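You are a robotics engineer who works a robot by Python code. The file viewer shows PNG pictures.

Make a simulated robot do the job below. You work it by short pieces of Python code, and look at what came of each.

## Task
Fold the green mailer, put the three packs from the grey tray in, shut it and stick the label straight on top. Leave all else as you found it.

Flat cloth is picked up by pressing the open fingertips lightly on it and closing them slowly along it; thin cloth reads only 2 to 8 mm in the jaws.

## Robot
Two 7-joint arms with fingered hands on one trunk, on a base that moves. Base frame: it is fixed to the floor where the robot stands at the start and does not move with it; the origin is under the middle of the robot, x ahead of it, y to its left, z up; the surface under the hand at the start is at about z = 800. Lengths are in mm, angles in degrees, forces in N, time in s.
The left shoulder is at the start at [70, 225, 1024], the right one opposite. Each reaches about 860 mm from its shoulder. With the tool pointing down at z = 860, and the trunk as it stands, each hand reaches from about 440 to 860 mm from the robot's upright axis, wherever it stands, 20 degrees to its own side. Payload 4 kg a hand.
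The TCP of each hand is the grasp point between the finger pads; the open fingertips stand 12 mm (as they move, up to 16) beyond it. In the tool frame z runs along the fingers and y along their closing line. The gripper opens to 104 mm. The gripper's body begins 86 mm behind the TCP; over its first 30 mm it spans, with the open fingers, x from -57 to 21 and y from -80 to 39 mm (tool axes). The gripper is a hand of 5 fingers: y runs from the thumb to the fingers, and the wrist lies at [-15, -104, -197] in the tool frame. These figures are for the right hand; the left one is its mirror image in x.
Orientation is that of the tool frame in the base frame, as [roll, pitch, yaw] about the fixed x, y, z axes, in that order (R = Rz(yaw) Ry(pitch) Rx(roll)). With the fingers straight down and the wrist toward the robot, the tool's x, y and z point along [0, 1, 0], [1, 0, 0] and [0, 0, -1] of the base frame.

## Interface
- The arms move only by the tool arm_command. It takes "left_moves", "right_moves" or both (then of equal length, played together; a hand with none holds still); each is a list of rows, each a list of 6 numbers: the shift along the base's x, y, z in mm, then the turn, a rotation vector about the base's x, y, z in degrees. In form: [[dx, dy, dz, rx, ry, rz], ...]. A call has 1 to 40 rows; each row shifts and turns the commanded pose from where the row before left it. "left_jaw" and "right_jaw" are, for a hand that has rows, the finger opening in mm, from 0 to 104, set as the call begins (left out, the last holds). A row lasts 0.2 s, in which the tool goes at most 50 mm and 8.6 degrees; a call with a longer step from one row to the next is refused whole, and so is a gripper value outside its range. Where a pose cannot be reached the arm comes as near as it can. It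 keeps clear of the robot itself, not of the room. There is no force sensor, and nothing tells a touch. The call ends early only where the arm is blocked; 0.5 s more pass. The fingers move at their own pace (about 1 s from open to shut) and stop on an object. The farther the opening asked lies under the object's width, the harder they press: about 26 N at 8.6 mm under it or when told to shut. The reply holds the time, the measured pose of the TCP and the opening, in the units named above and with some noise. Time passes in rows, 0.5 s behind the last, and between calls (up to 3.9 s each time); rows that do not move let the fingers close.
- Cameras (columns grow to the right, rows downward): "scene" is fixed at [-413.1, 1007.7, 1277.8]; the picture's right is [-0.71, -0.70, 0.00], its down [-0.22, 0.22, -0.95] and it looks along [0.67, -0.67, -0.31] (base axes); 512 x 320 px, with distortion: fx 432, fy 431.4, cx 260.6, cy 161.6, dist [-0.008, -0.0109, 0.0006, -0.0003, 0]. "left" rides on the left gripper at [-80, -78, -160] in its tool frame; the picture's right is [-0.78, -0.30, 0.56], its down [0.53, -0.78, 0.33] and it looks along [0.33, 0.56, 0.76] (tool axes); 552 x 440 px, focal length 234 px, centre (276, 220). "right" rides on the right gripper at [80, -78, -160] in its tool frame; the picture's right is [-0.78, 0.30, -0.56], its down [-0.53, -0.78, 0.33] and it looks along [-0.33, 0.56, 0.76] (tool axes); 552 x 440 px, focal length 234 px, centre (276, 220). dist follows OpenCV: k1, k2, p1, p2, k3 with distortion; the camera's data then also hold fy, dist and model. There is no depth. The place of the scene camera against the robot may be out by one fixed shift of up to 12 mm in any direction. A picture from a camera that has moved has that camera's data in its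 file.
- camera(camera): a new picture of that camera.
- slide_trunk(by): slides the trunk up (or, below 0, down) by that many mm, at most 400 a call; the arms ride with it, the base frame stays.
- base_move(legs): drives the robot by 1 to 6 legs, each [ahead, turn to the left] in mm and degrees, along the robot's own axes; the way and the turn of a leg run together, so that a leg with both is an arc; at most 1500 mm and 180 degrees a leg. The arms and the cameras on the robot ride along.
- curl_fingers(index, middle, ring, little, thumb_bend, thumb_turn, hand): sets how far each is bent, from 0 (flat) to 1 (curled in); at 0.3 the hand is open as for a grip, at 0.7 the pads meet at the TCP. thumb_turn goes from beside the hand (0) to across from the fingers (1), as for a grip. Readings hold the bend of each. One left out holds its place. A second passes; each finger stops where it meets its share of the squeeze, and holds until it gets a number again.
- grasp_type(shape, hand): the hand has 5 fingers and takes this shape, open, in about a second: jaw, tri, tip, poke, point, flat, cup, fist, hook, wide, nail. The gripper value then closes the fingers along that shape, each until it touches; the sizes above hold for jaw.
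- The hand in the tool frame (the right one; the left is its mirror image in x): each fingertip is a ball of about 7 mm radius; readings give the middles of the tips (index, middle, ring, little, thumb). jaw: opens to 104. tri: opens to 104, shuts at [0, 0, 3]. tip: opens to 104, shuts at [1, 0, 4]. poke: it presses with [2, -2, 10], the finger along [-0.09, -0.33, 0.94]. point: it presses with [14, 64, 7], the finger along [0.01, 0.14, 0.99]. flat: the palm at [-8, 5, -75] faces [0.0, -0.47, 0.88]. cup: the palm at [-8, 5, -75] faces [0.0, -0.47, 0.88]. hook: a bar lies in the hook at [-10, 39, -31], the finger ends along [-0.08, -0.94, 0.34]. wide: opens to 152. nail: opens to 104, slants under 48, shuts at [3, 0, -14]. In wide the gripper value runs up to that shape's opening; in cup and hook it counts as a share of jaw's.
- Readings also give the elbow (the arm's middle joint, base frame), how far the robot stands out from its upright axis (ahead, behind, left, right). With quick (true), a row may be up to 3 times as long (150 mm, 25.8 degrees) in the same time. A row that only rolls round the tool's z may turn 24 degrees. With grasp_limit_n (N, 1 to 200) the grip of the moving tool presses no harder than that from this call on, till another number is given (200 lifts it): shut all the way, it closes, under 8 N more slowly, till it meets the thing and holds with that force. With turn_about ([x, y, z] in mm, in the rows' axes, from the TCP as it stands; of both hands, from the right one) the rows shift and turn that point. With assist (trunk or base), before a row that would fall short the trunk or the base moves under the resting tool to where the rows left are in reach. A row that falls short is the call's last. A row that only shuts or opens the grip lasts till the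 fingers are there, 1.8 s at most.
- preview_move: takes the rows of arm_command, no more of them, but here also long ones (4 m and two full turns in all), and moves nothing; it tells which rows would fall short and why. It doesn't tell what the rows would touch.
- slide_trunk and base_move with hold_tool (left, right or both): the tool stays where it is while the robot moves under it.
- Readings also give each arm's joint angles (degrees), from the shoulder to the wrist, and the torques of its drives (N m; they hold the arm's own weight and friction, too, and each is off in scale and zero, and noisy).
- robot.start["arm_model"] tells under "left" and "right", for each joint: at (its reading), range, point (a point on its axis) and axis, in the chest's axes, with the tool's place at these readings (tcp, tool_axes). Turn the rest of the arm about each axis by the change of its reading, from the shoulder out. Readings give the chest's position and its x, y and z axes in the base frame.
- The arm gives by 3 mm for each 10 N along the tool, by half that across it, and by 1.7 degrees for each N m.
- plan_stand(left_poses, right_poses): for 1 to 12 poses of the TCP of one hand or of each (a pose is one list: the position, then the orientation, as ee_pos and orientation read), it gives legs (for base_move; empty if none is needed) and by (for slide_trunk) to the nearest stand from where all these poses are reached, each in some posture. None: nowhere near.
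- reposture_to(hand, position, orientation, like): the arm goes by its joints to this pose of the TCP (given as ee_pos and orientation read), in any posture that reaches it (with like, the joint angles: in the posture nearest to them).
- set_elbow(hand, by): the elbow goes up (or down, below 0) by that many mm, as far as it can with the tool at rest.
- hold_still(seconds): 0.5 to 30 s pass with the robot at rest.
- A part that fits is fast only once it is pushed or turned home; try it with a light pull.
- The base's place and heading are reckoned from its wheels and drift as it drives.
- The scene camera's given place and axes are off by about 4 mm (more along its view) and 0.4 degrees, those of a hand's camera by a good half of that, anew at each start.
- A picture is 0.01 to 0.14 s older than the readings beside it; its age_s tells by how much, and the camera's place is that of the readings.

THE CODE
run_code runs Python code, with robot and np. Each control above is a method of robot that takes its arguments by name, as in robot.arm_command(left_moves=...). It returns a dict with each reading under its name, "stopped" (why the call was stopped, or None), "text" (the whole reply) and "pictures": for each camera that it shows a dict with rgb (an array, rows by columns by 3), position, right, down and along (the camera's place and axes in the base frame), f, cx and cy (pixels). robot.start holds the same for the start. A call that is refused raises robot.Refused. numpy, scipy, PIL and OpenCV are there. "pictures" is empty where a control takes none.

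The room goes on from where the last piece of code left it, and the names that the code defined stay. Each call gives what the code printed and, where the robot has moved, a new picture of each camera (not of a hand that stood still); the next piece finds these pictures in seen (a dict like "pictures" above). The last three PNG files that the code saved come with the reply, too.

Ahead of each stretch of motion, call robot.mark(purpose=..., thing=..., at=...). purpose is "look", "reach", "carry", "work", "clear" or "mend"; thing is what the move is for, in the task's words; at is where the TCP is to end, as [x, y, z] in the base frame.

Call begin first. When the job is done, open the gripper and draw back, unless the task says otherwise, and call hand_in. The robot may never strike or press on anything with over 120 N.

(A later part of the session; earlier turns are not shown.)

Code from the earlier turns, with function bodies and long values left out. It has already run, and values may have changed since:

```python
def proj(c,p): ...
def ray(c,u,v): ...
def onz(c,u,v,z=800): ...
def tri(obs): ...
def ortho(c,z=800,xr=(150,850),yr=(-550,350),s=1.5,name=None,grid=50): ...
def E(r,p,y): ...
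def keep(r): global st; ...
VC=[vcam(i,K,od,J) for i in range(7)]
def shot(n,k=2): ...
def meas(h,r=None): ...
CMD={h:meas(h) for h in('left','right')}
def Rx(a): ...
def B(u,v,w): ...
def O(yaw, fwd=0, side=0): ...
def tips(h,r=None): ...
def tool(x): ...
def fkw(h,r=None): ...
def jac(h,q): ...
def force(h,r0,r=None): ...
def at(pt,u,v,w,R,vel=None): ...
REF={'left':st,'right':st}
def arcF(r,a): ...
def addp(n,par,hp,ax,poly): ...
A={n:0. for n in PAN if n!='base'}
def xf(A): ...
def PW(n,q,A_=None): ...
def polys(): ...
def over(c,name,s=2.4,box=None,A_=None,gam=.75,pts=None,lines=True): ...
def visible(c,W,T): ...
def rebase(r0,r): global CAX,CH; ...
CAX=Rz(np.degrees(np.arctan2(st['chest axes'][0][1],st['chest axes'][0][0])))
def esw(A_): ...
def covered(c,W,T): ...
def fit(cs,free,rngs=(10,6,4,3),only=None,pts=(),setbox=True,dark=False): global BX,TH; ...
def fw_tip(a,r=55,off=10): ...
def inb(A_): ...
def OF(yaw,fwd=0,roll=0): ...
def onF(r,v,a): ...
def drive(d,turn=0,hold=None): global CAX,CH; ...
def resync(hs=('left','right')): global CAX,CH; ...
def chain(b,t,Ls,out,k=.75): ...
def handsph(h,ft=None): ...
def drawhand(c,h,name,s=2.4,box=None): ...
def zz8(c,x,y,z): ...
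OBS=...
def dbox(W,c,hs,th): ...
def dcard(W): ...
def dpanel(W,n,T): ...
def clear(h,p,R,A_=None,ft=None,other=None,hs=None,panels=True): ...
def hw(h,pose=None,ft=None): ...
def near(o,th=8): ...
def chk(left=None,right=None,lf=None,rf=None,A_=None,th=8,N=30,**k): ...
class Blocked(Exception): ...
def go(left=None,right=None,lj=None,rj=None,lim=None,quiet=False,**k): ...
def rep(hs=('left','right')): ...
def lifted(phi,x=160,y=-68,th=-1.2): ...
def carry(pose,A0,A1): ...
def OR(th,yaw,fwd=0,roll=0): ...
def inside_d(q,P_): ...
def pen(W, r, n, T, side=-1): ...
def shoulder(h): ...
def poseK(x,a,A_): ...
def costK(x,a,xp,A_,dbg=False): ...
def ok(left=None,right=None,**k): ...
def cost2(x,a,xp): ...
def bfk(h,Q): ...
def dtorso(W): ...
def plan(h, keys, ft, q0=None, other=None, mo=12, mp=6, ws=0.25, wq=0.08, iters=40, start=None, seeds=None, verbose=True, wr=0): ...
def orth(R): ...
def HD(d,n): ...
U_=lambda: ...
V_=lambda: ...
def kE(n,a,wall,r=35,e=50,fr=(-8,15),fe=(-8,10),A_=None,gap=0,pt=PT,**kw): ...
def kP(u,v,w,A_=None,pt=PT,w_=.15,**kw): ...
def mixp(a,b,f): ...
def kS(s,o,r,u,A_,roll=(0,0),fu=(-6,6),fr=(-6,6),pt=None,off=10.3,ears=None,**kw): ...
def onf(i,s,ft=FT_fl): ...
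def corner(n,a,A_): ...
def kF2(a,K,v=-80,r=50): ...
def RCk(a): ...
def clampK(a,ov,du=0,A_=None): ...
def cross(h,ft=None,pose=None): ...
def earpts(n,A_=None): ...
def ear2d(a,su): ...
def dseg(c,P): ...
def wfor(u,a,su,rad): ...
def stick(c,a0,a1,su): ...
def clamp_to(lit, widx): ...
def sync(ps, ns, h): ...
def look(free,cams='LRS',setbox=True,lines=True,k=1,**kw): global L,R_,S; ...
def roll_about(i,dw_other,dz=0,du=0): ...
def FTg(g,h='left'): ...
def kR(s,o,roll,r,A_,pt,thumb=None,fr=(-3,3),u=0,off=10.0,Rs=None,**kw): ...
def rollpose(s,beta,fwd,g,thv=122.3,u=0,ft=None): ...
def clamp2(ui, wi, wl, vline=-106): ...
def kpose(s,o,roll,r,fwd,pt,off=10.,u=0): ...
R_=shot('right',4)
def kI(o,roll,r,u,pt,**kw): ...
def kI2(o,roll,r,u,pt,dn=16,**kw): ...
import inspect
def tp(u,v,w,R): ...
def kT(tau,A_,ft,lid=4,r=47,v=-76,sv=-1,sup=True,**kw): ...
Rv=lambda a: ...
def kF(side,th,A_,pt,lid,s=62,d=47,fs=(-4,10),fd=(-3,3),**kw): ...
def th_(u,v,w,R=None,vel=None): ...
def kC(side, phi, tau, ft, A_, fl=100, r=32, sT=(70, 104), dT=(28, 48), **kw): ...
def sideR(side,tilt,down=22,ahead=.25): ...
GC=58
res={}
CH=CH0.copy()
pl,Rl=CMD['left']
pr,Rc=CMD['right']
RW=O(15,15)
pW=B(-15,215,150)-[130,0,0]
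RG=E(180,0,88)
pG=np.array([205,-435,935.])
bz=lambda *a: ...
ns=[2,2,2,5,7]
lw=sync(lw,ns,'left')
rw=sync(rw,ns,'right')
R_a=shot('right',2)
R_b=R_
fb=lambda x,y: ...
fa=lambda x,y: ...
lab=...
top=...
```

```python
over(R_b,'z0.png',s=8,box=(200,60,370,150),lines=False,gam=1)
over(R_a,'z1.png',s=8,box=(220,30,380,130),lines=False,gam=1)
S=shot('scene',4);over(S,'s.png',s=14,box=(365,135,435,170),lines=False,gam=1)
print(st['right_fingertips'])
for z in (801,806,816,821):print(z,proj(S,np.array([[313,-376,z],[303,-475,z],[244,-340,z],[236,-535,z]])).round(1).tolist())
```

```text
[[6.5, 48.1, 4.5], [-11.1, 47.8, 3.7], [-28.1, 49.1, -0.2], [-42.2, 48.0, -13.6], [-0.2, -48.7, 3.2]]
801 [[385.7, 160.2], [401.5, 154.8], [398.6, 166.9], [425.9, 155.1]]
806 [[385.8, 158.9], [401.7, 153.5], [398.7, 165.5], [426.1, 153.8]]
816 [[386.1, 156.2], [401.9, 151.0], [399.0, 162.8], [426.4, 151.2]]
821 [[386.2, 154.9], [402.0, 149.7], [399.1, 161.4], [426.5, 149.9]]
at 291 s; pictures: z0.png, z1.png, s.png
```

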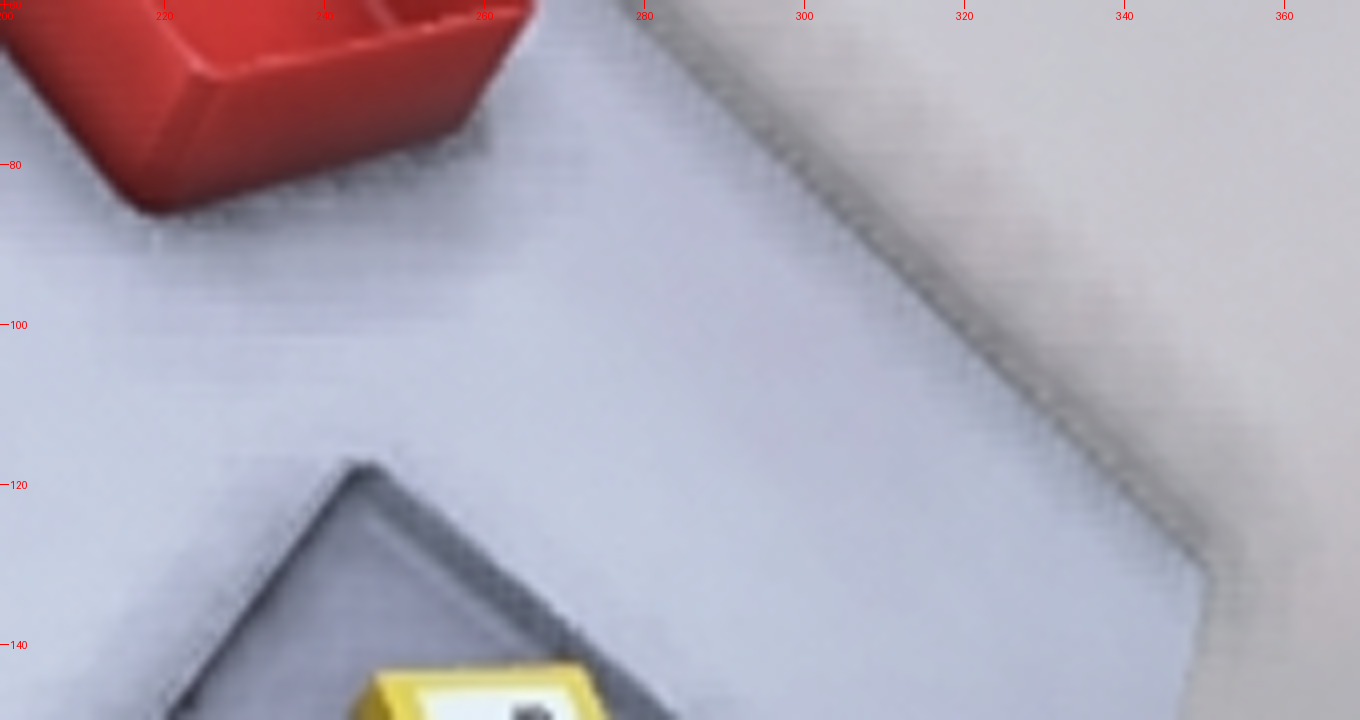

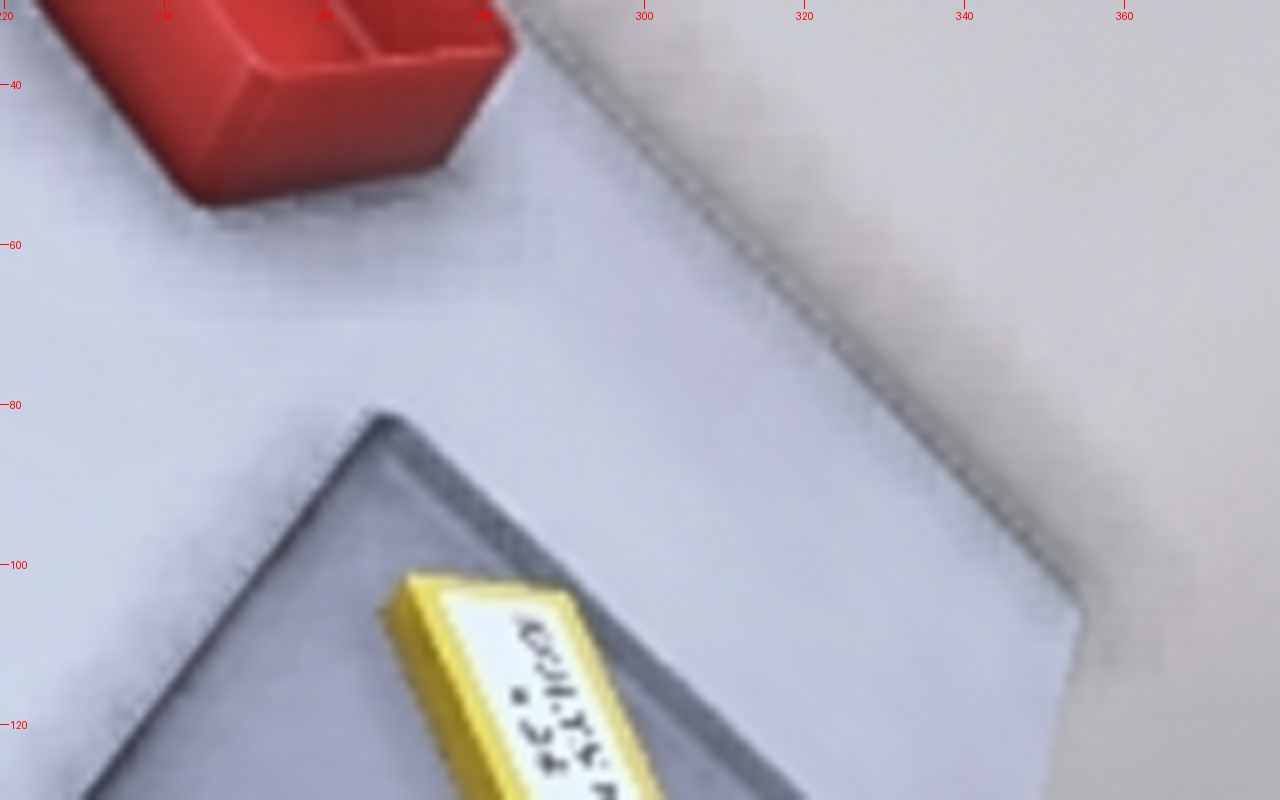

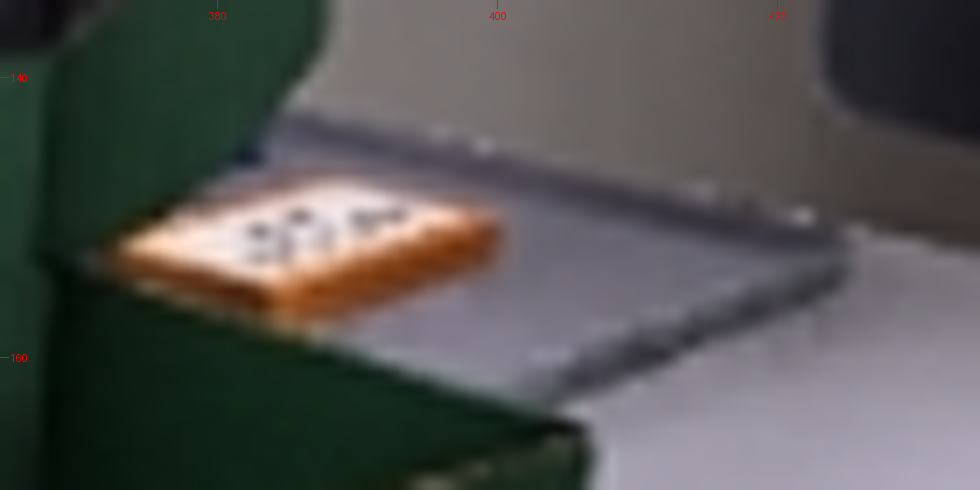

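```python
print(tri([(R_b,350.1,130.3),(R_a,354.4,104.8)]));print(tri([(R_b,218.8,85.6),(R_a,245,55)]));print(tri([(R_b,256.8,75.2),(R_a,274.9,49.6)]))
print(tri([(R_b,244.8,117),(R_a,267.4,80.8)]))
print(R_a['position'],R_b['position'],R_b['position']-R_a['position'])
# tray corners now (rim top) 
for q in((85.5,333),(244.8,117),(262,402)):print(onz(R_b,*q,815).round(1))
print({k:(list(v.keys())[:3] if isinstance(v,dict) else type(v)) for k,v in VC.items()} if isinstance(VC,dict) else len(VC))
```

```text
(array([ 841.20559175, -600.08895506,  802.65421438]), [array([0.1, 0. ]), array([-0.1, -0. ])])
(array([ 639.02284689, -294.10942666,  803.28537005]), [array([-0.2, -0.2]), array([0.2, 0.2])])
(array([ 731.68001679, -335.03146399,  809.06675259]), [array([-0.1, -0.1]), array([0.1, 0.1])])
(array([ 599.32924885, -356.95324685,  817.42117023]), [array([-0.3, -0.2]), array([0.2, 0.2])])
[ 129.18619269 -348.05751144 1094.36656979] [ 262.78520469 -349.75735078 1092.46718456] [133.599012    -1.69983933  -1.89938523]
[ 248.5 -340.4  815. ]
[ 602.3 -357.6  815. ]
[ 237.3 -533.2  815. ]
7
at 291 s; pictures: none, as the robot has not moved
```

```python
OBS['tray']=([419,-446,808],[179,99,7],-2.9);OBS['packs']=([450,-440,813],[140,80,7],-2.9)
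FT82=np.array(st['right_fingertips']);PM=FT82[1]
rep(['right'])
def mt(x,y,z,yaw,fwd=0,pt=None,vel=None):
    R=E(180,0,yaw)@Rx(-fwd);p=np.array([x,y,z],float)-R@(PM if pt is None else pt);return (p,R)+((vel,) if vel else ())
rw=[mt(268,-402,850,87,0,None,35),mt(263,-400,814.5,87,0,None,18),mt(253,-400,814.5,87,0,None,10),mt(209,-413,814.5,92,0,None,10)]
print(near(clear('right',*rw[1][:2]),10));ok(right=rw)
robot.mark(purpose="mend",thing="grey tray",at=rw[-1][0].round(0).tolist())
REF['right']=st
go(right=rw[:2]);print(tips('right').round(1))
R_=shot('right',1);over(R_,'r.png',s=2,lines=False)
```

```text
r t 290.6 tcp [ 167.  -335.2  128.7] err [-0.  -0.1 -0.2] fk [0.  0.1 0.2] [0. 0. 0.] gap 85.2 idx [ 213.6 -322.   124. ] mid [ 215.8 -339.4  124.9] th [ 118.8 -342.3  125.7] q [109, 89, -123, 114, 61, -46, 40] ('F', array([ 23.5,   3.5, -18.2]))
{'table': (5.4, 'idx3'), 'tray': (-8.6, 'idx3')}
13 rows: ['every row is in reach']
r t 292.6 tcp [  38.6 -311.5   17.1] err [-0.3 -0.3  2.4] fk [ 0.8 -0.6 -0.3] [ 0.2 -0.2 -0.1] gap 85.2 idx [  85.5 -299.1   12.8] mid [  87.4 -316.6   13.5] th [  -9.7 -317.7   13.7] q [88, 95, -132, 129, 14, -38, 78] ('F', array([-16.2,  -3.5,  16.4]))
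[[ 263.9 -382.8  816.3]
 [ 262.6 -400.4  817. ]
 [ 263.  -417.4  820.9]
 [ 261.1 -431.5  834.2]
 [ 166.9 -384.3  817.2]]
at 293 s; pictures: scene, right, r.png
```

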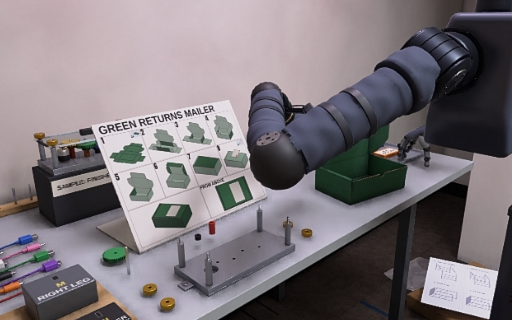

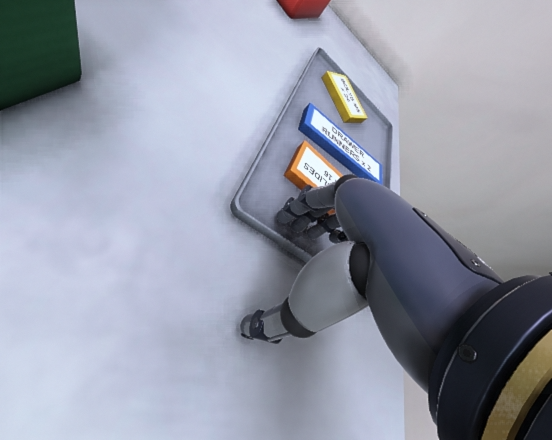

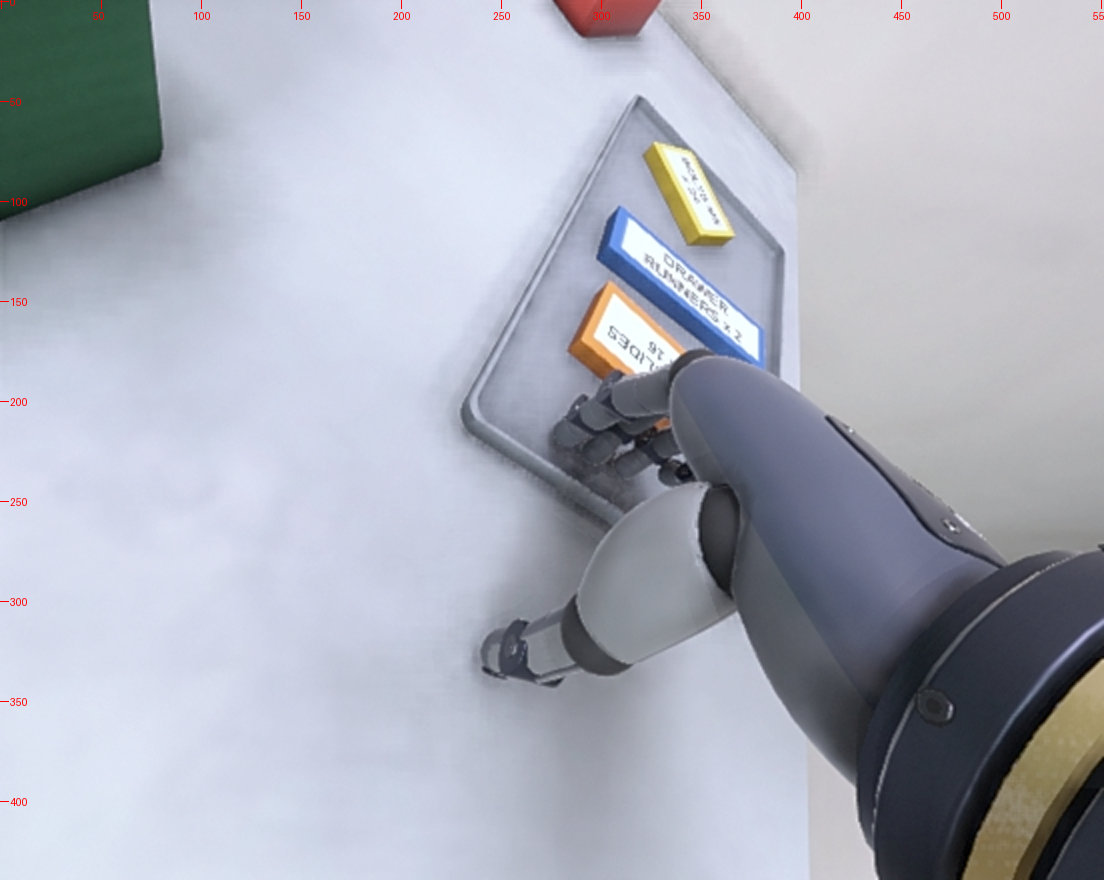

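```python
R_c=shot('right',3)
over(R_c,'z0.png',s=8,box=(220,90,340,240),lines=False,gam=1)
over(R_b,'z1.png',s=12,box=(75,300,135,360),lines=False,gam=1)
```

```text
at 293 s; pictures: z0.png, z1.png
```

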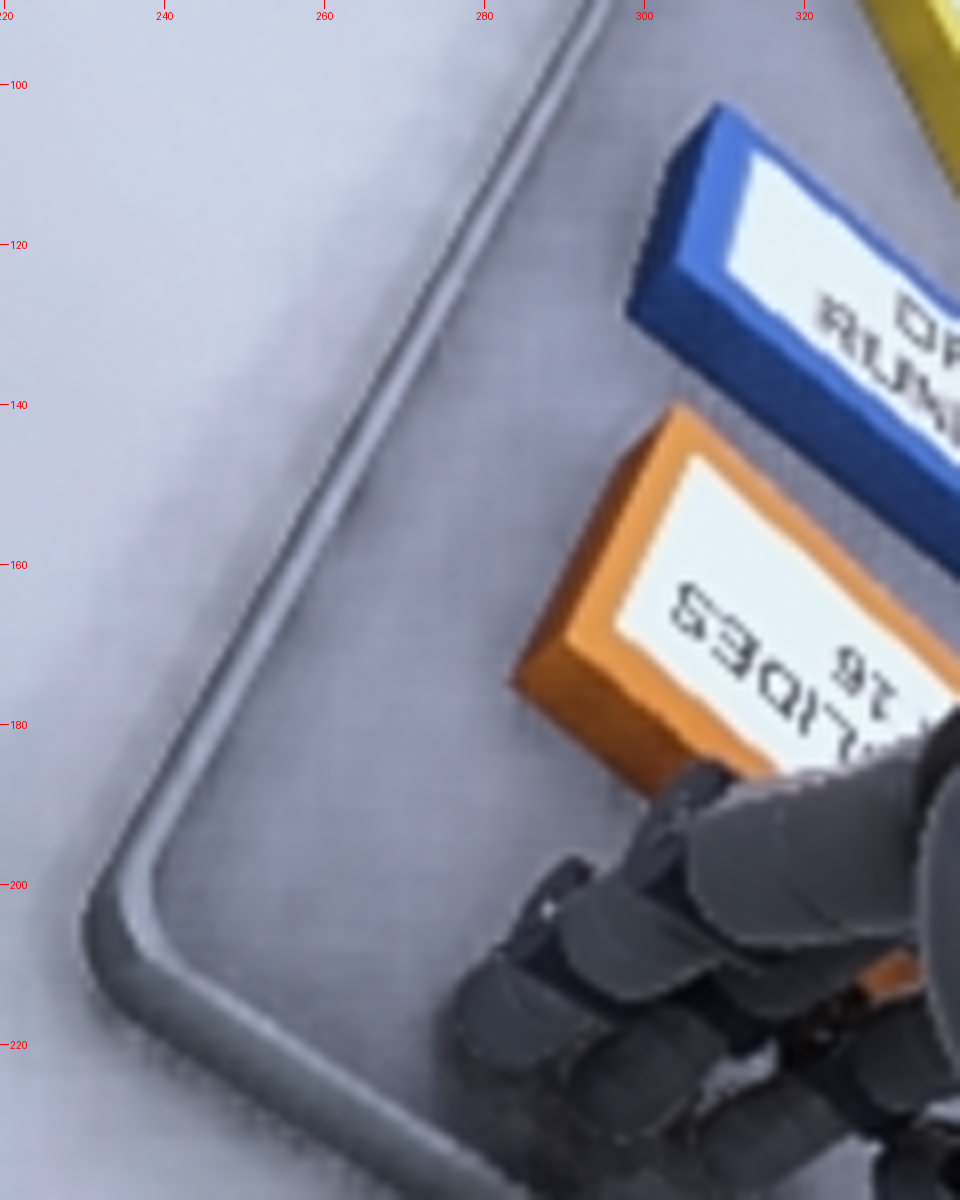

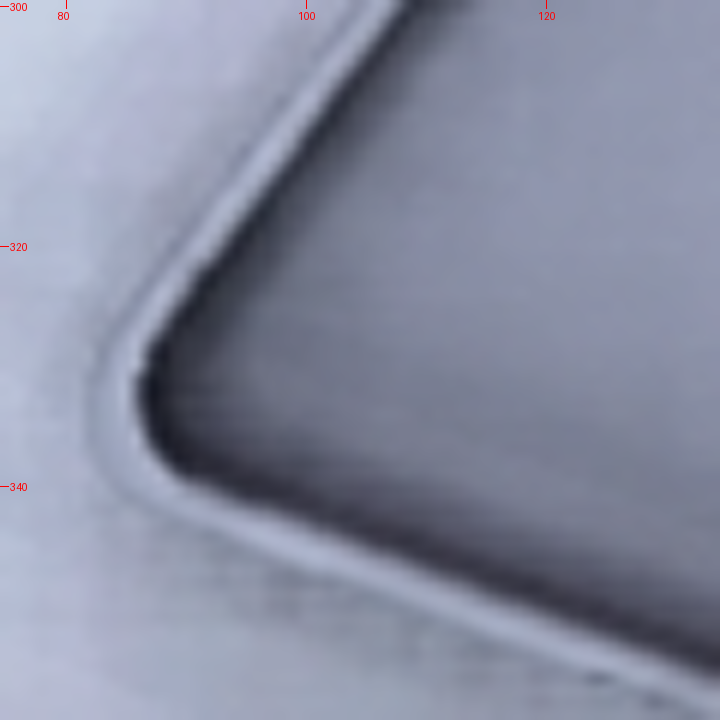

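```python
fc=lambda x,y:(220+x/8-.5,90+y/8-.5)
for b,c in(((246,682),(693,453)),((124,857),(614,626)),((380,388),(755,149)),((318,509),(725,269))):print(tri([(R_b,*fb(*b)),(R_c,*fc(*c))]))
print('rim',tri([(R_b,85.3,333.5),(R_c,*fc(152,905))]))
for n,t,b in(('orange',(566,637),(510,683)),('blue',(678,265),(626,313))):
    for z in (817,820):
        p=onz(R_c,*fc(*t),z);zs=np.arange(790,820,.25);d=[np.linalg.norm(proj(R_c,np.r_[p[:2],q])-fc(*b)) for q in zs];print(n,p.round(1),'bottom',zs[np.argmin(d)],round(min(d),1))
print(st['right_fingertips'],st['right_joint torques'] if 'right_joint torques' in st else '')
```

```text
(array([ 362.56263895, -384.66514841,  822.01110134]), [array([-0.1, -0.1]), array([0.1, 0.1])])
(array([ 323.44718809, -380.69468528,  821.75336891]), [array([-0., -0.]), array([0., 0.])])
(array([ 436.87592667, -379.91263296,  821.58406371]), [array([-0., -0.]), array([0., 0.])])
(array([ 402.64307712, -380.64629042,  822.64472124]), [array([-0.1, -0.1]), array([0.1, 0.1])])
rim (array([ 248.54445111, -340.37548724,  820.58887386]), [array([-0.3, -0.2]), array([0.3, 0.3])])
orange [ 321.6 -376.8  817. ] bottom 804.25 0.1
orange [ 318.2 -375.4  820. ] bottom 807.5 0.1
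blue [ 404.4 -375.3  817. ] bottom 804.5 0.4
blue [ 399.5 -374.   820. ] bottom 807.75 0.4
[[6.5, 48.1, 4.5], [-11.1, 47.8, 3.7], [-28.1, 49.1, -0.2], [-42.2, 48.0, -13.6], [-0.2, -48.7, 3.2]] [4.92, 0.58, 5.64, 2.52, -0.33, 0.04, -0.09]
at 293 s; pictures: none, as the robot has not moved
```

```python
rw=[mt(253,-400,817.5,87,0,None,10),mt(208,-413,817.5,92,0,None,10),mt(214,-413,845,92,0,None,20)]
go(right=rw)
robot.mark(purpose="reach",thing="orange pack",at=[298,-440,822])
go(right=[mt(285,-440,868,90,0,None,35)])
R_d=shot('right',2);over(R_d,'r.png',s=2,lines=False)
ortho(R_d,822,(150,650),(-620,-280),s=2,name='z0.png')
```

```text
r t 294.8 tcp [  -9.7 -336.8   46.1] err [-2.3  0.5  0.9] fk [-1.   0.6 -2.4] [ 0.  -0.1  0. ] gap 83.5 idx [  35.9 -320.3   41.7] mid [  39.3 -337.6   42.5] th [ -57.3 -347.3   42.8] q [71, 108, -115, 134, 20, -29, 63] ('F', array([-23.8,  -2.9,  22.3]))
r t 296.4 tcp [  67.4 -349.3   70. ] err [ 0.  -0.1  1.8] fk [ 1.  -1.1 -1.2] [ 0.2 -0.1  0.1] gap 83.5 idx [ 113.6 -334.3   65.6] mid [ 116.4 -351.7   66.3] th [  19.5 -358.2   66.7] q [68, 101, -100, 126, 42, -32, 50] ('F', array([-18.1,  -2.7,  16.9]))
at 296 s; pictures: scene, right, r.png, z0.png
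```

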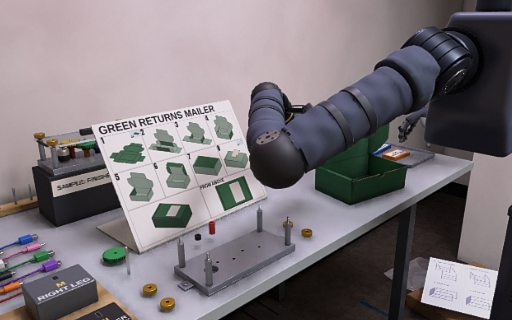

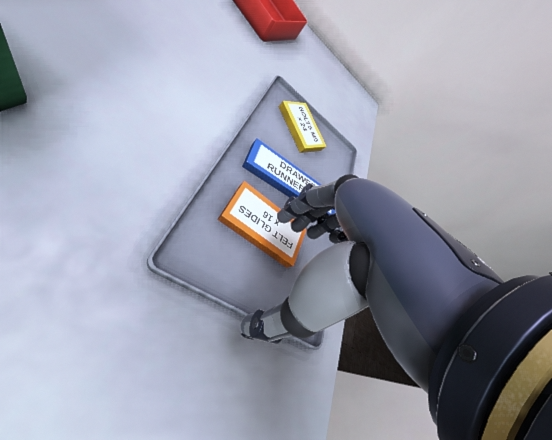

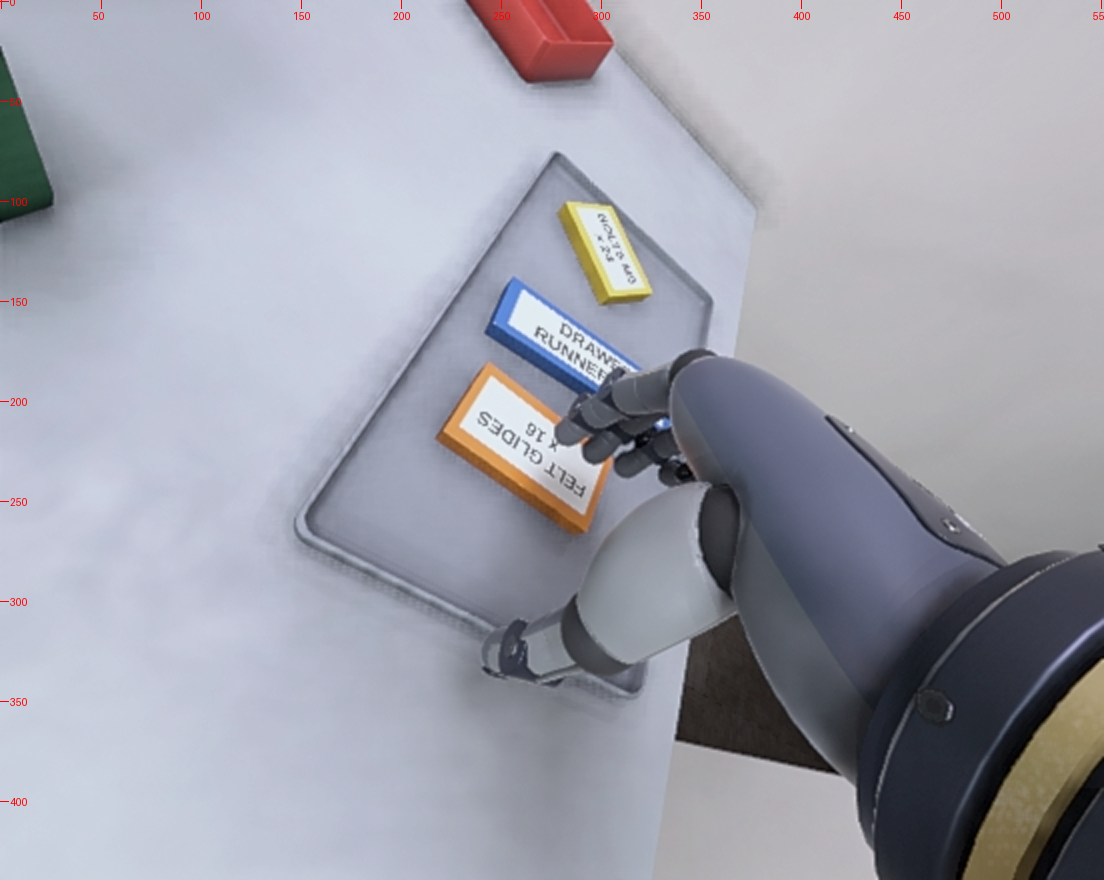

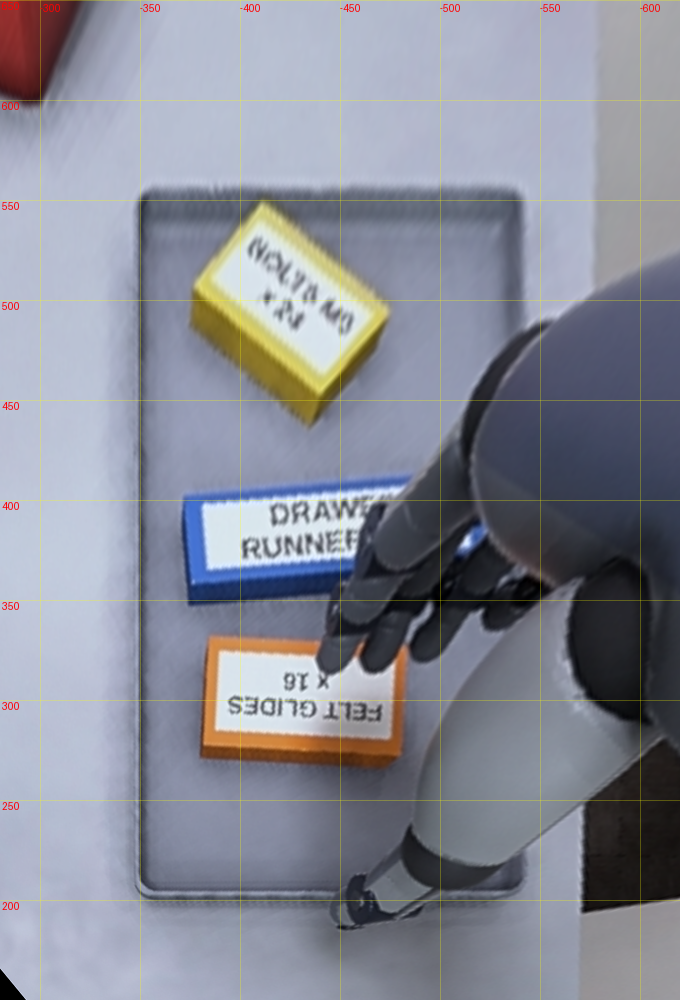

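```python
OBS['tray']=([379,-445,810],[179,99,10],-.3);OBS['packs']=([410,-440,815],[140,80,7],-.3)
PK={'orange':(302.5,-432.5,86.9,99,54),'yellow':(502,-426,50.1,84,56),'blue':(386.4,-448.5,94.6,148,43.5)}
def gp(n,z,off=5.,fwd=0,vel=None):
    x,y,yaw,_,_=PK[n];R=E(180,0,yaw)@Rx(-fwd);p=np.array([x,y,z])+off*R[:,0];return (p,R)+((vel,) if vel else ())
rw=[gp('orange',852,vel=35),gp('orange',820,vel=14)]
ok(right=rw)
robot.mark(purpose="reach",thing="orange pack",at=rw[-1][0].round(0).tolist())
go(right=rw,rj=74);print(tips('right').round(1))
R_=shot('right',1);over(R_,'r.png',s=4,box=(190,130,400,380),lines=False)
```

```text
5 rows: ['every row is in reach']
r t 297.9 tcp [ 130.  -336.6   15.9] err [-1.7  0.  -0.6] fk [-1.  -0.6 -3.6] [ 0.1 -0.3 -0.1] gap 76.5 idx [ 172.6 -325.    12.1] mid [ 175.2 -342.1   11.3] th [  85.1 -341.3   13. ] q [65, 86, -101, 112, 33, -32, 64] ('F', array([-18.2,  -3.9,  20.1]))
[[ 345.1 -423.6  815.6]
 [ 344.6 -440.9  814.8]
 [ 344.5 -458.6  820. ]
 [ 344.5 -472.8  833.7]
 [ 256.  -424.3  816.5]]
at 298 s; pictures: scene, right, r.png
```

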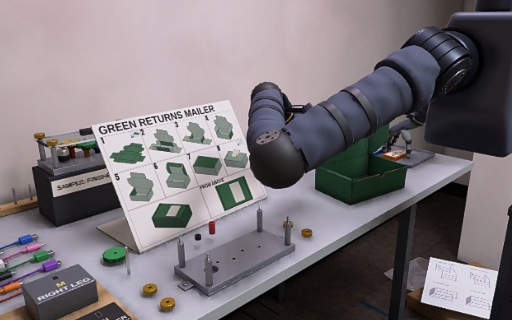

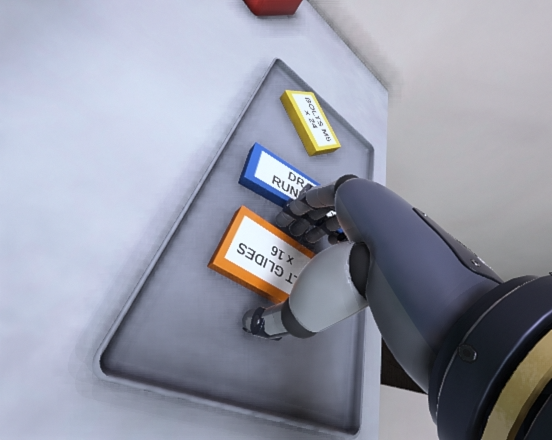

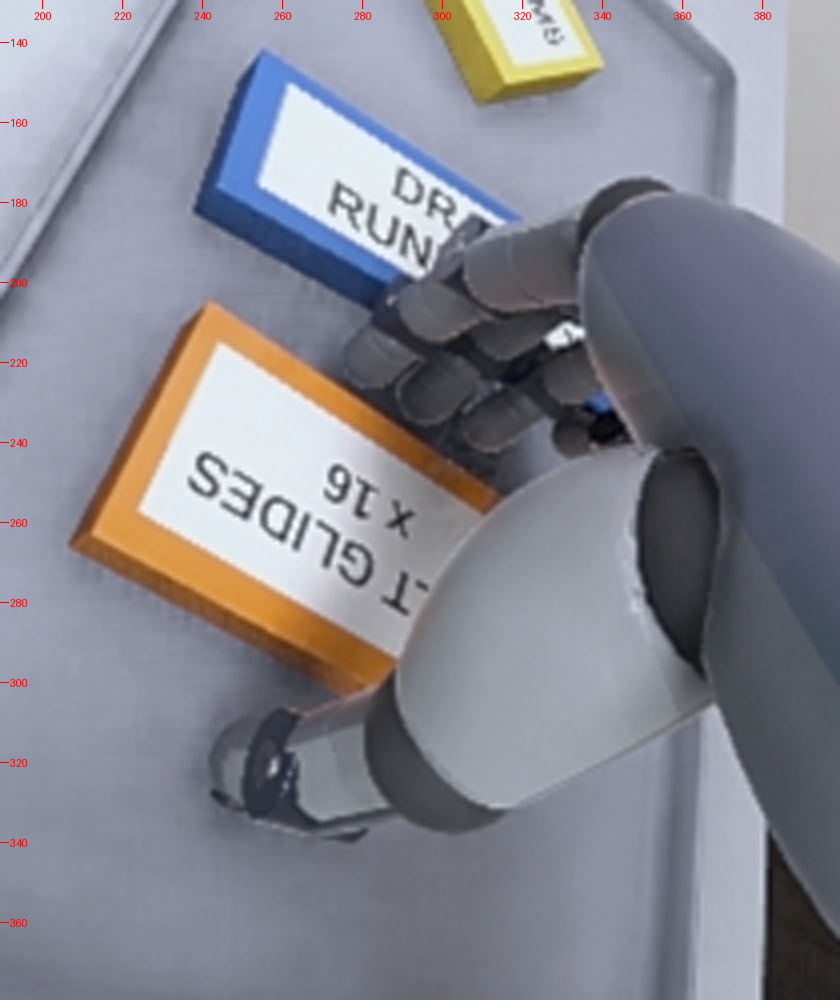

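```python
p,R=CMD['right']
go(right=[(p+[1,0,0],R)],rj=0,lim=20,n=1,hold=3)
gz=meas('right')[0][2];print(st['right_fingertips'])
RB=O(90,0)
def place(u,v,w0,R=RB):
    return [(B(u-38,v-140,108),R),(B(u-26,v-35,106),R),(B(u-14,v-6,88),R),(B(u-2,v,55),R),(B(u,v,w0+8),R,18)]
pw=place(2,-38,11.5)
rw=[(p+[0,0,25],R,14),(p+[-20,25,75],mixp((p,R),(p,RB),.2)[1],30)]+pw
chk(right=rw,N=80,th=14);ok(right=rw,v=42)
```

```text
r t 299.1 tcp [ 131.  -337.8   16.4] err [-1.9 -1.4 -0.1] fk [ 0.1 -0.  -2.5] [-0.  -0.2 -0. ] gap 52.6 idx [ 159.8 -328.    12.8] mid [ 160.6 -345.4   12.6] th [  92.3 -343.3   12.8] q [65, 86, -101, 112, 33, -32, 64] ('F', array([-20. ,  -4.2,  22.3]))
[[6.2, 29.7, 3.7], [-11.2, 28.4, 3.9], [-27.1, 28.8, -0.1], [-42.4, 26.4, -11.9], [-0.7, -39.1, 3.5]]
 chk right {'table': (7.8, 'mid3', 0.0), 'tray': (-11.2, 'mid3', 0.0), 'packs': (-13.2, 'mid3', 0.0), 'base': (8.3, 'mid3', 1.0), 'K': (5.7, 'mid1', 1.0), 'lid': (6.2, 'mid1', 0.95), 'flR': (-11.0, 'mid1', 0.69)}
15 rows: ['right hand would fall short: row 7, 8, 9 (row 7: joint 4 at its end (1 is at the shoulder); short by 28.0 mm and 1.0 degrees; another posture of the arm reaches the last pose; with assist the robot looks for a place from which the rows are in reach)']
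Traceback (most recent call last):
  File "code175", line 9, in <module>
    chk(right=rw,N=80,th=14);ok(right=rw,v=42)
                             ~~^^^^^^^^^^^^^^^
  File "code54", line 3, in ok
    r=prev(left=left,right=right,**k);assert 'every row' in r['text'],'unreachable'
                                             ^^^^^^^^^^^^^^^^^^^^^^^^
AssertionError: unreachable
at 299 s; pictures: scene, right
```

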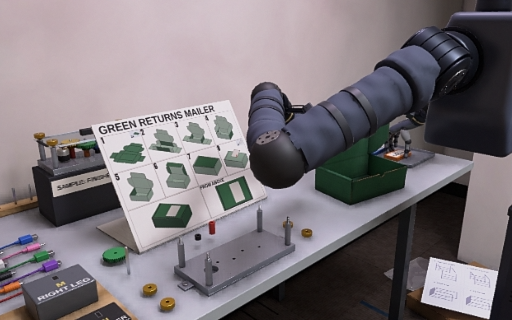

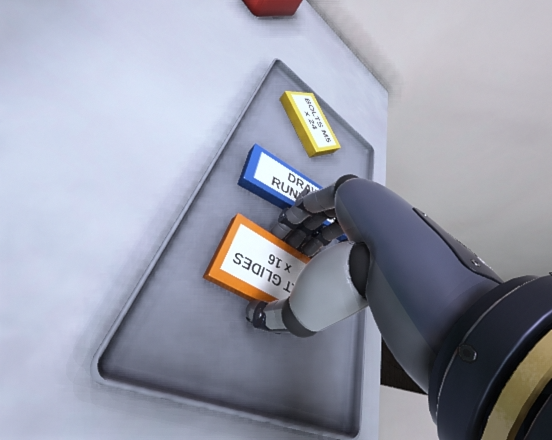

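```python
CH0=CH.copy()
A9={**A,'K':90,'flL':100,'flR':100}
for dz in (0,125):
    CH=CH0+[0,0,dz]
    for side,h in(('R','right'),('L','left')):
        ft=FTg(GC,h);keys=[kC(side,ph,ta,ft,A9) for ph,ta in((87,58),(66,78),(38,78))]
        ps,Q,c=plan(h,keys,ft,seeds=[res[side][0][i][1] for i in (0,2,4)],q0=res[side][1][0],iters=30,mp=4,verbose=False);print(dz,side,round(c,1),Q.round().astype(int).tolist())
    for u,v,w in((-48,-120,105),(-48,-175,105),(-40,-60,105),(2,-38,12)):
        R=O(90,0);print(np.linalg.norm(B(u,v,w)+R@[-15,-104,-197]-(CH+CAX@[70,-225,0])).round(0),end=' ')
    p_,R=gp('yellow',820);print('yellow',np.linalg.norm(p_+R@[-15,-104,-197]-(CH+CAX@[70,-225,0])).round(0))
CH=CH0.copy();print(CH,shoulder('right'))
print([l for l in robot.start['text'].split('\n') if 'trunk' in l.lower()])
```

```text
0 R 56.3 [[-14, 58, -7, 116, -15, 49, 80], [-19, 54, -5, 116, -24, 60, 63], [-21, 51, -7, 114, -34, 69, 44]]
0 L 55.8 [[15, -4, 6, 98, 102, -99, -56], [9, 0, 3, 102, 106, -103, -79], [2, 5, -1, 103, 107, -105, -105]]
171.0 156.0 208.0 299.0 yellow 540.0
125 R 58.0 [[-14, 44, -14, 99, -23, 59, 69], [-16, 41, -13, 96, -32, 71, 50], [-16, 37, -13, 90, -44, 81, 32]]
125 L 57.5 [[9, -3, 7, 82, 99, -101, -79], [5, 1, 2, 82, 102, -104, -103], [1, 7, -5, 80, 102, -106, -130]]
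264.0 255.0 290.0 391.0 yellow 595.0
[-139.54169113   -2.56516445 1205.49073892] [ -70.80286314 -227.95362357 1205.36416644]
['trunk travel left (down, up): [-519.0, 421.0]']
at 299 s; pictures: none, as the robot has not moved
```

```python
robot.mark(purpose="carry",thing="orange pack",at=B(2,-38,12).round(0).tolist())
keep(robot.slide_trunk(by=125));resync();rep()
look('x y th lid K tuck F flR',k=2,rngs=(6,4,3),cams='LS')
def place(u,v,w0,R=None):
    R=O(90,0) if R is None else R;Rt=O(90,6)
    return [(B(-42,-195,112),Rt),(B(-44,min(v-25,-60),108),Rt),(B(u-22,v-4,96),mixp((0,Rt),(0,R),.5)[1]),(B(u-6,v,62),R,30),(B(u,v,w0+14),R,20)]
rw=place(3,-38,11.5)
chk(right=rw,N=80,th=14);ok(right=rw,v=42)
```

```text
l t 301.2 tcp [ -5.1 213.8 272.4] err [ 0.  -0.2 -0.2] fk [-0.   0.2  0.2] [0. 0. 0.] gap 51.3 idx [ -2.8 180.3 277.3] mid [ 13.5 184.9 277. ] th [-12.9 245.1 261. ] q [34, 59, -40, 119, 102, -61, -46] ('F', array([-4.5, 12.6,  7.8]))
r t 301.2 tcp [ 130.1 -336.7  140.9] err [-0.6  0.1  0.1] fk [ 0.6 -0.1 -0.1] [0. 0. 0.] gap 43.6 idx [ 157.2 -327.9  137.3] mid [ 159.4 -343.7  137.4] th [  94.3 -340.6  137.6] q [68, 86, -104, 112, 33, -32, 64] ('F', array([-20.3,  -4. ,  23.5]))
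fit {'x': (233.6, 0.4), 'y': (-74.4, 0.3), 'th': (-10.2, 0.1), 'lid': (-2.3, 1.3), 'K': (91.7, 0.9), 'tuck': (53.3, 0.7), 'F': (84.5, 0.4), 'flR': (65.8, 1.5)} [262, 324] med 0.47
 chk right {'K': (4.4, 'mid1', 1.0), 'lid': (5.5, 'mid1', 0.97), 'flR': (-1.8, 'mid1', 0.6)}
13 rows: ['every row is in reach']
at 301 s; pictures: scene, right, left, l.png, r.png, s.png
```

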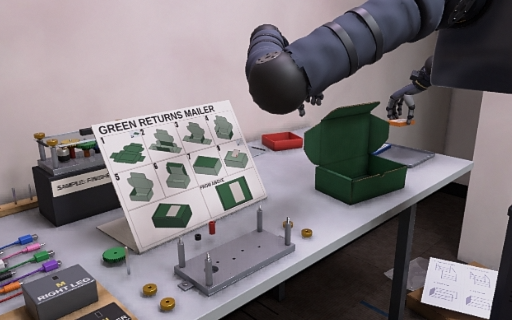

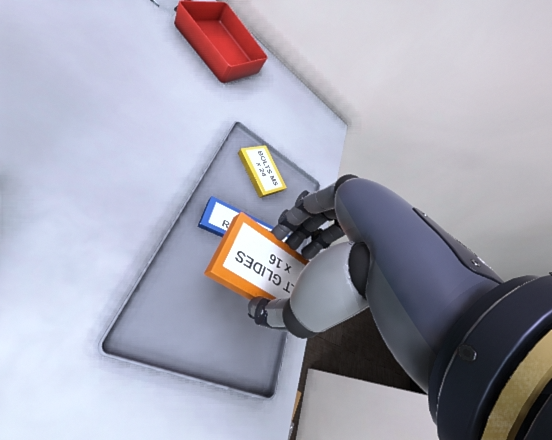

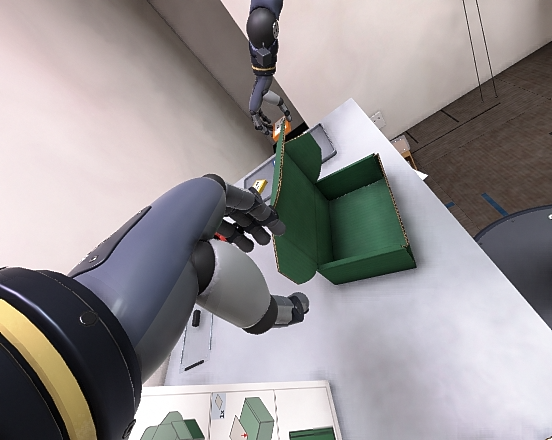

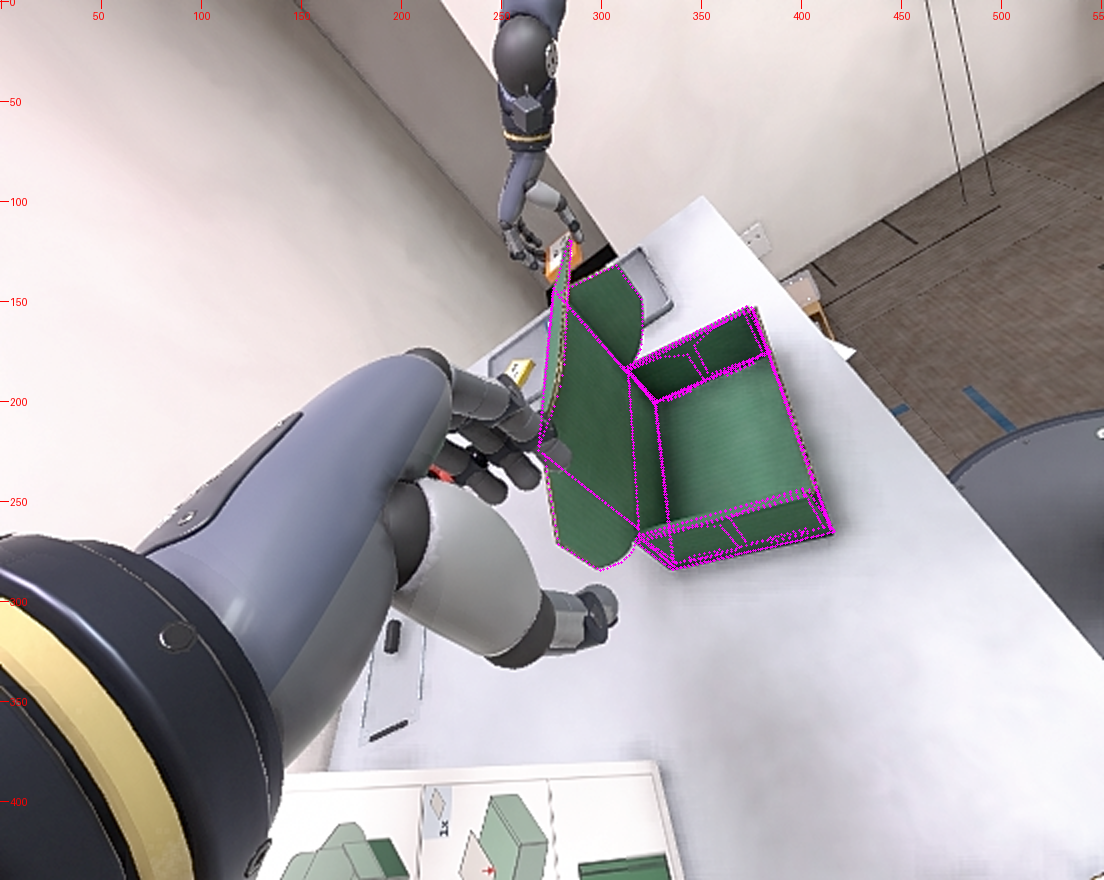

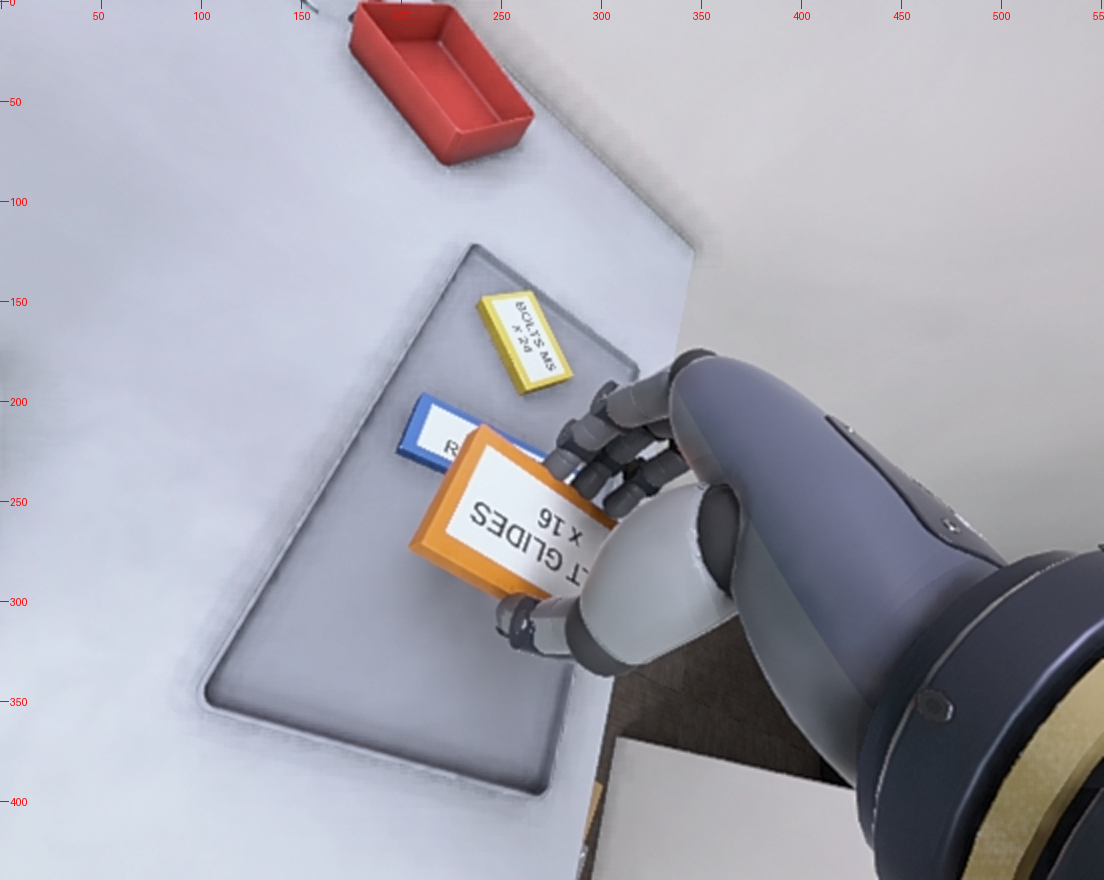

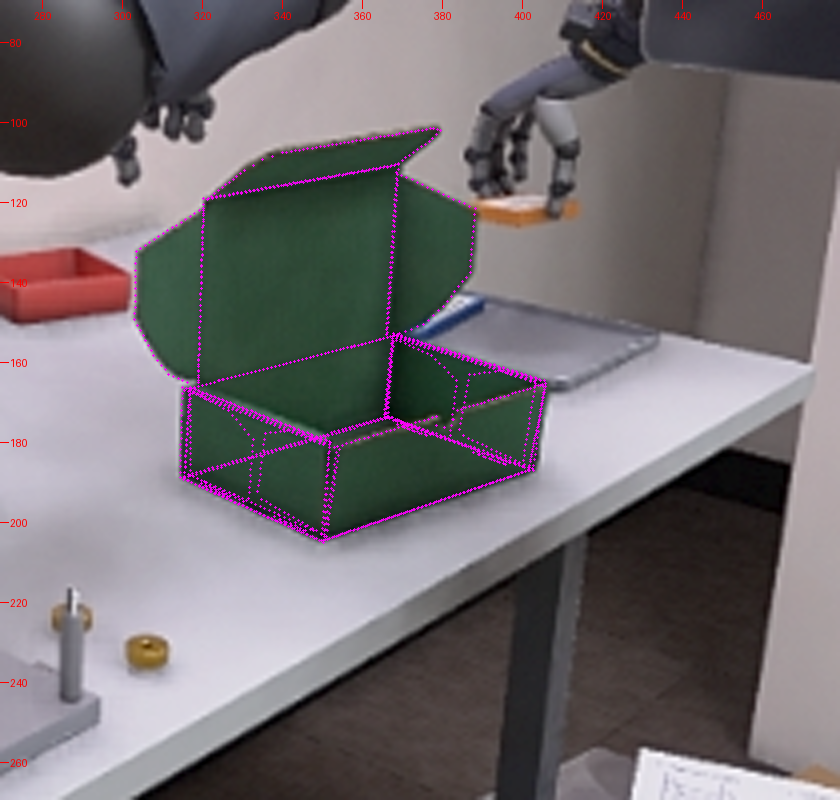

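```python
def place(u,v,w0,R=None):
    R=O(90,0) if R is None else R;Rt=O(90,8)
    return [(B(-50,-195,110),Rt),(B(-52,min(v-25,-66),106),Rt),(B(u-18,v-2,96),mixp((0,Rt),(0,R),.5)[1]),(B(u-5,v,62),R,30),(B(u,v,w0+14),R,20)]
rw=place(-3,-38,11.5)
chk(right=rw,N=80,th=16);ok(right=rw,v=42)
print(near(clear('right',B(-3,-38,11.5),O(90,0),ft=FTg(70,'right')),14))
print(st['right_fingertips'])
over(R_,'z0.png',s=6,box=(195,200,330,320),lines=False)
Rc=meas('right')[1];pc=meas('right')[0]
for q in((241.5,211.5),(205,273)):
    d=ray(R_,*q);o=(R_['position']-pc)@Rc;d=d@Rc;print((o+d*(-.5-o[2])/d[2]).round(1))
```

```text
chk right {'base': (14.5, 'idx3', 1.0), 'F': (10.0, 'th1', 1.0), 'K': (10.4, 'mid1', 1.0), 'lid': (11.2, 'mid1', 0.97), 'flR': (7.7, 'mid1', 0.6)}
13 rows: ['every row is in reach']
{'table': (-1.1, 'mid3'), 'base': (-3.6, 'mid3'), 'F': (9.1, 'th2'), 'K': (8.1, 'mid1')}
[[5.5, 27.9, 3.7], [-10.5, 28.2, 3.6], [-28.2, 27.0, -0.4], [-41.8, 22.7, -12.2], [0.6, -36.1, 3.2]]
[43.4 25.1 -0.5]
[ 46.7 -32.2  -0.5]
at 301 s; pictures: scene, z0.png
```

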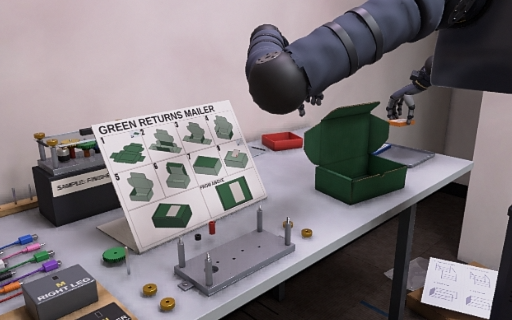

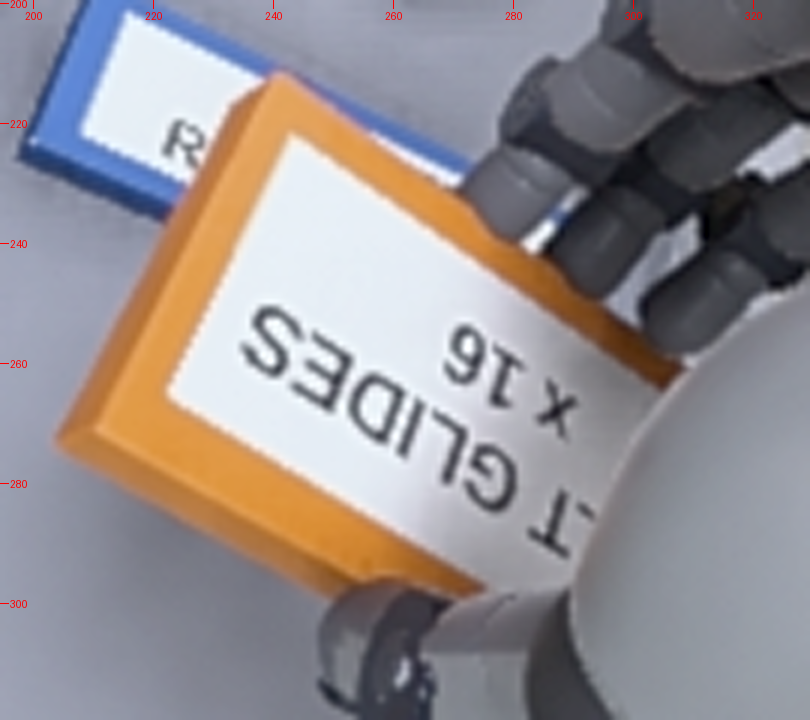

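```python
go(right=rw,v=42)
look('x y th',k=1,rngs=(6,4,3),cams='LRS',lines=False)
```

```text
r t 304.3 tcp [ -2.9 -38.1  27.3] err [ 0.1 -0.1  1.8] fk [0.3 0.5 0.4] [0.  0.1 0.2] gap 43.6 idx [ 25.  -32.5  23.6] mid [ 24.5 -49.4  21.6] th [-39.  -39.3  24. ] q [42, 35, -102, 115, 0, -85, 108] ('F', array([-5.8, -6.8, 11.9]))
fit {'x': (232.6, 0.2), 'y': (-73.6, 0.1), 'th': (-10.5, 0.1)} [248, 58, 278] med 0.5
at 304 s; pictures: scene, right, l.png, r.png, s.png
```

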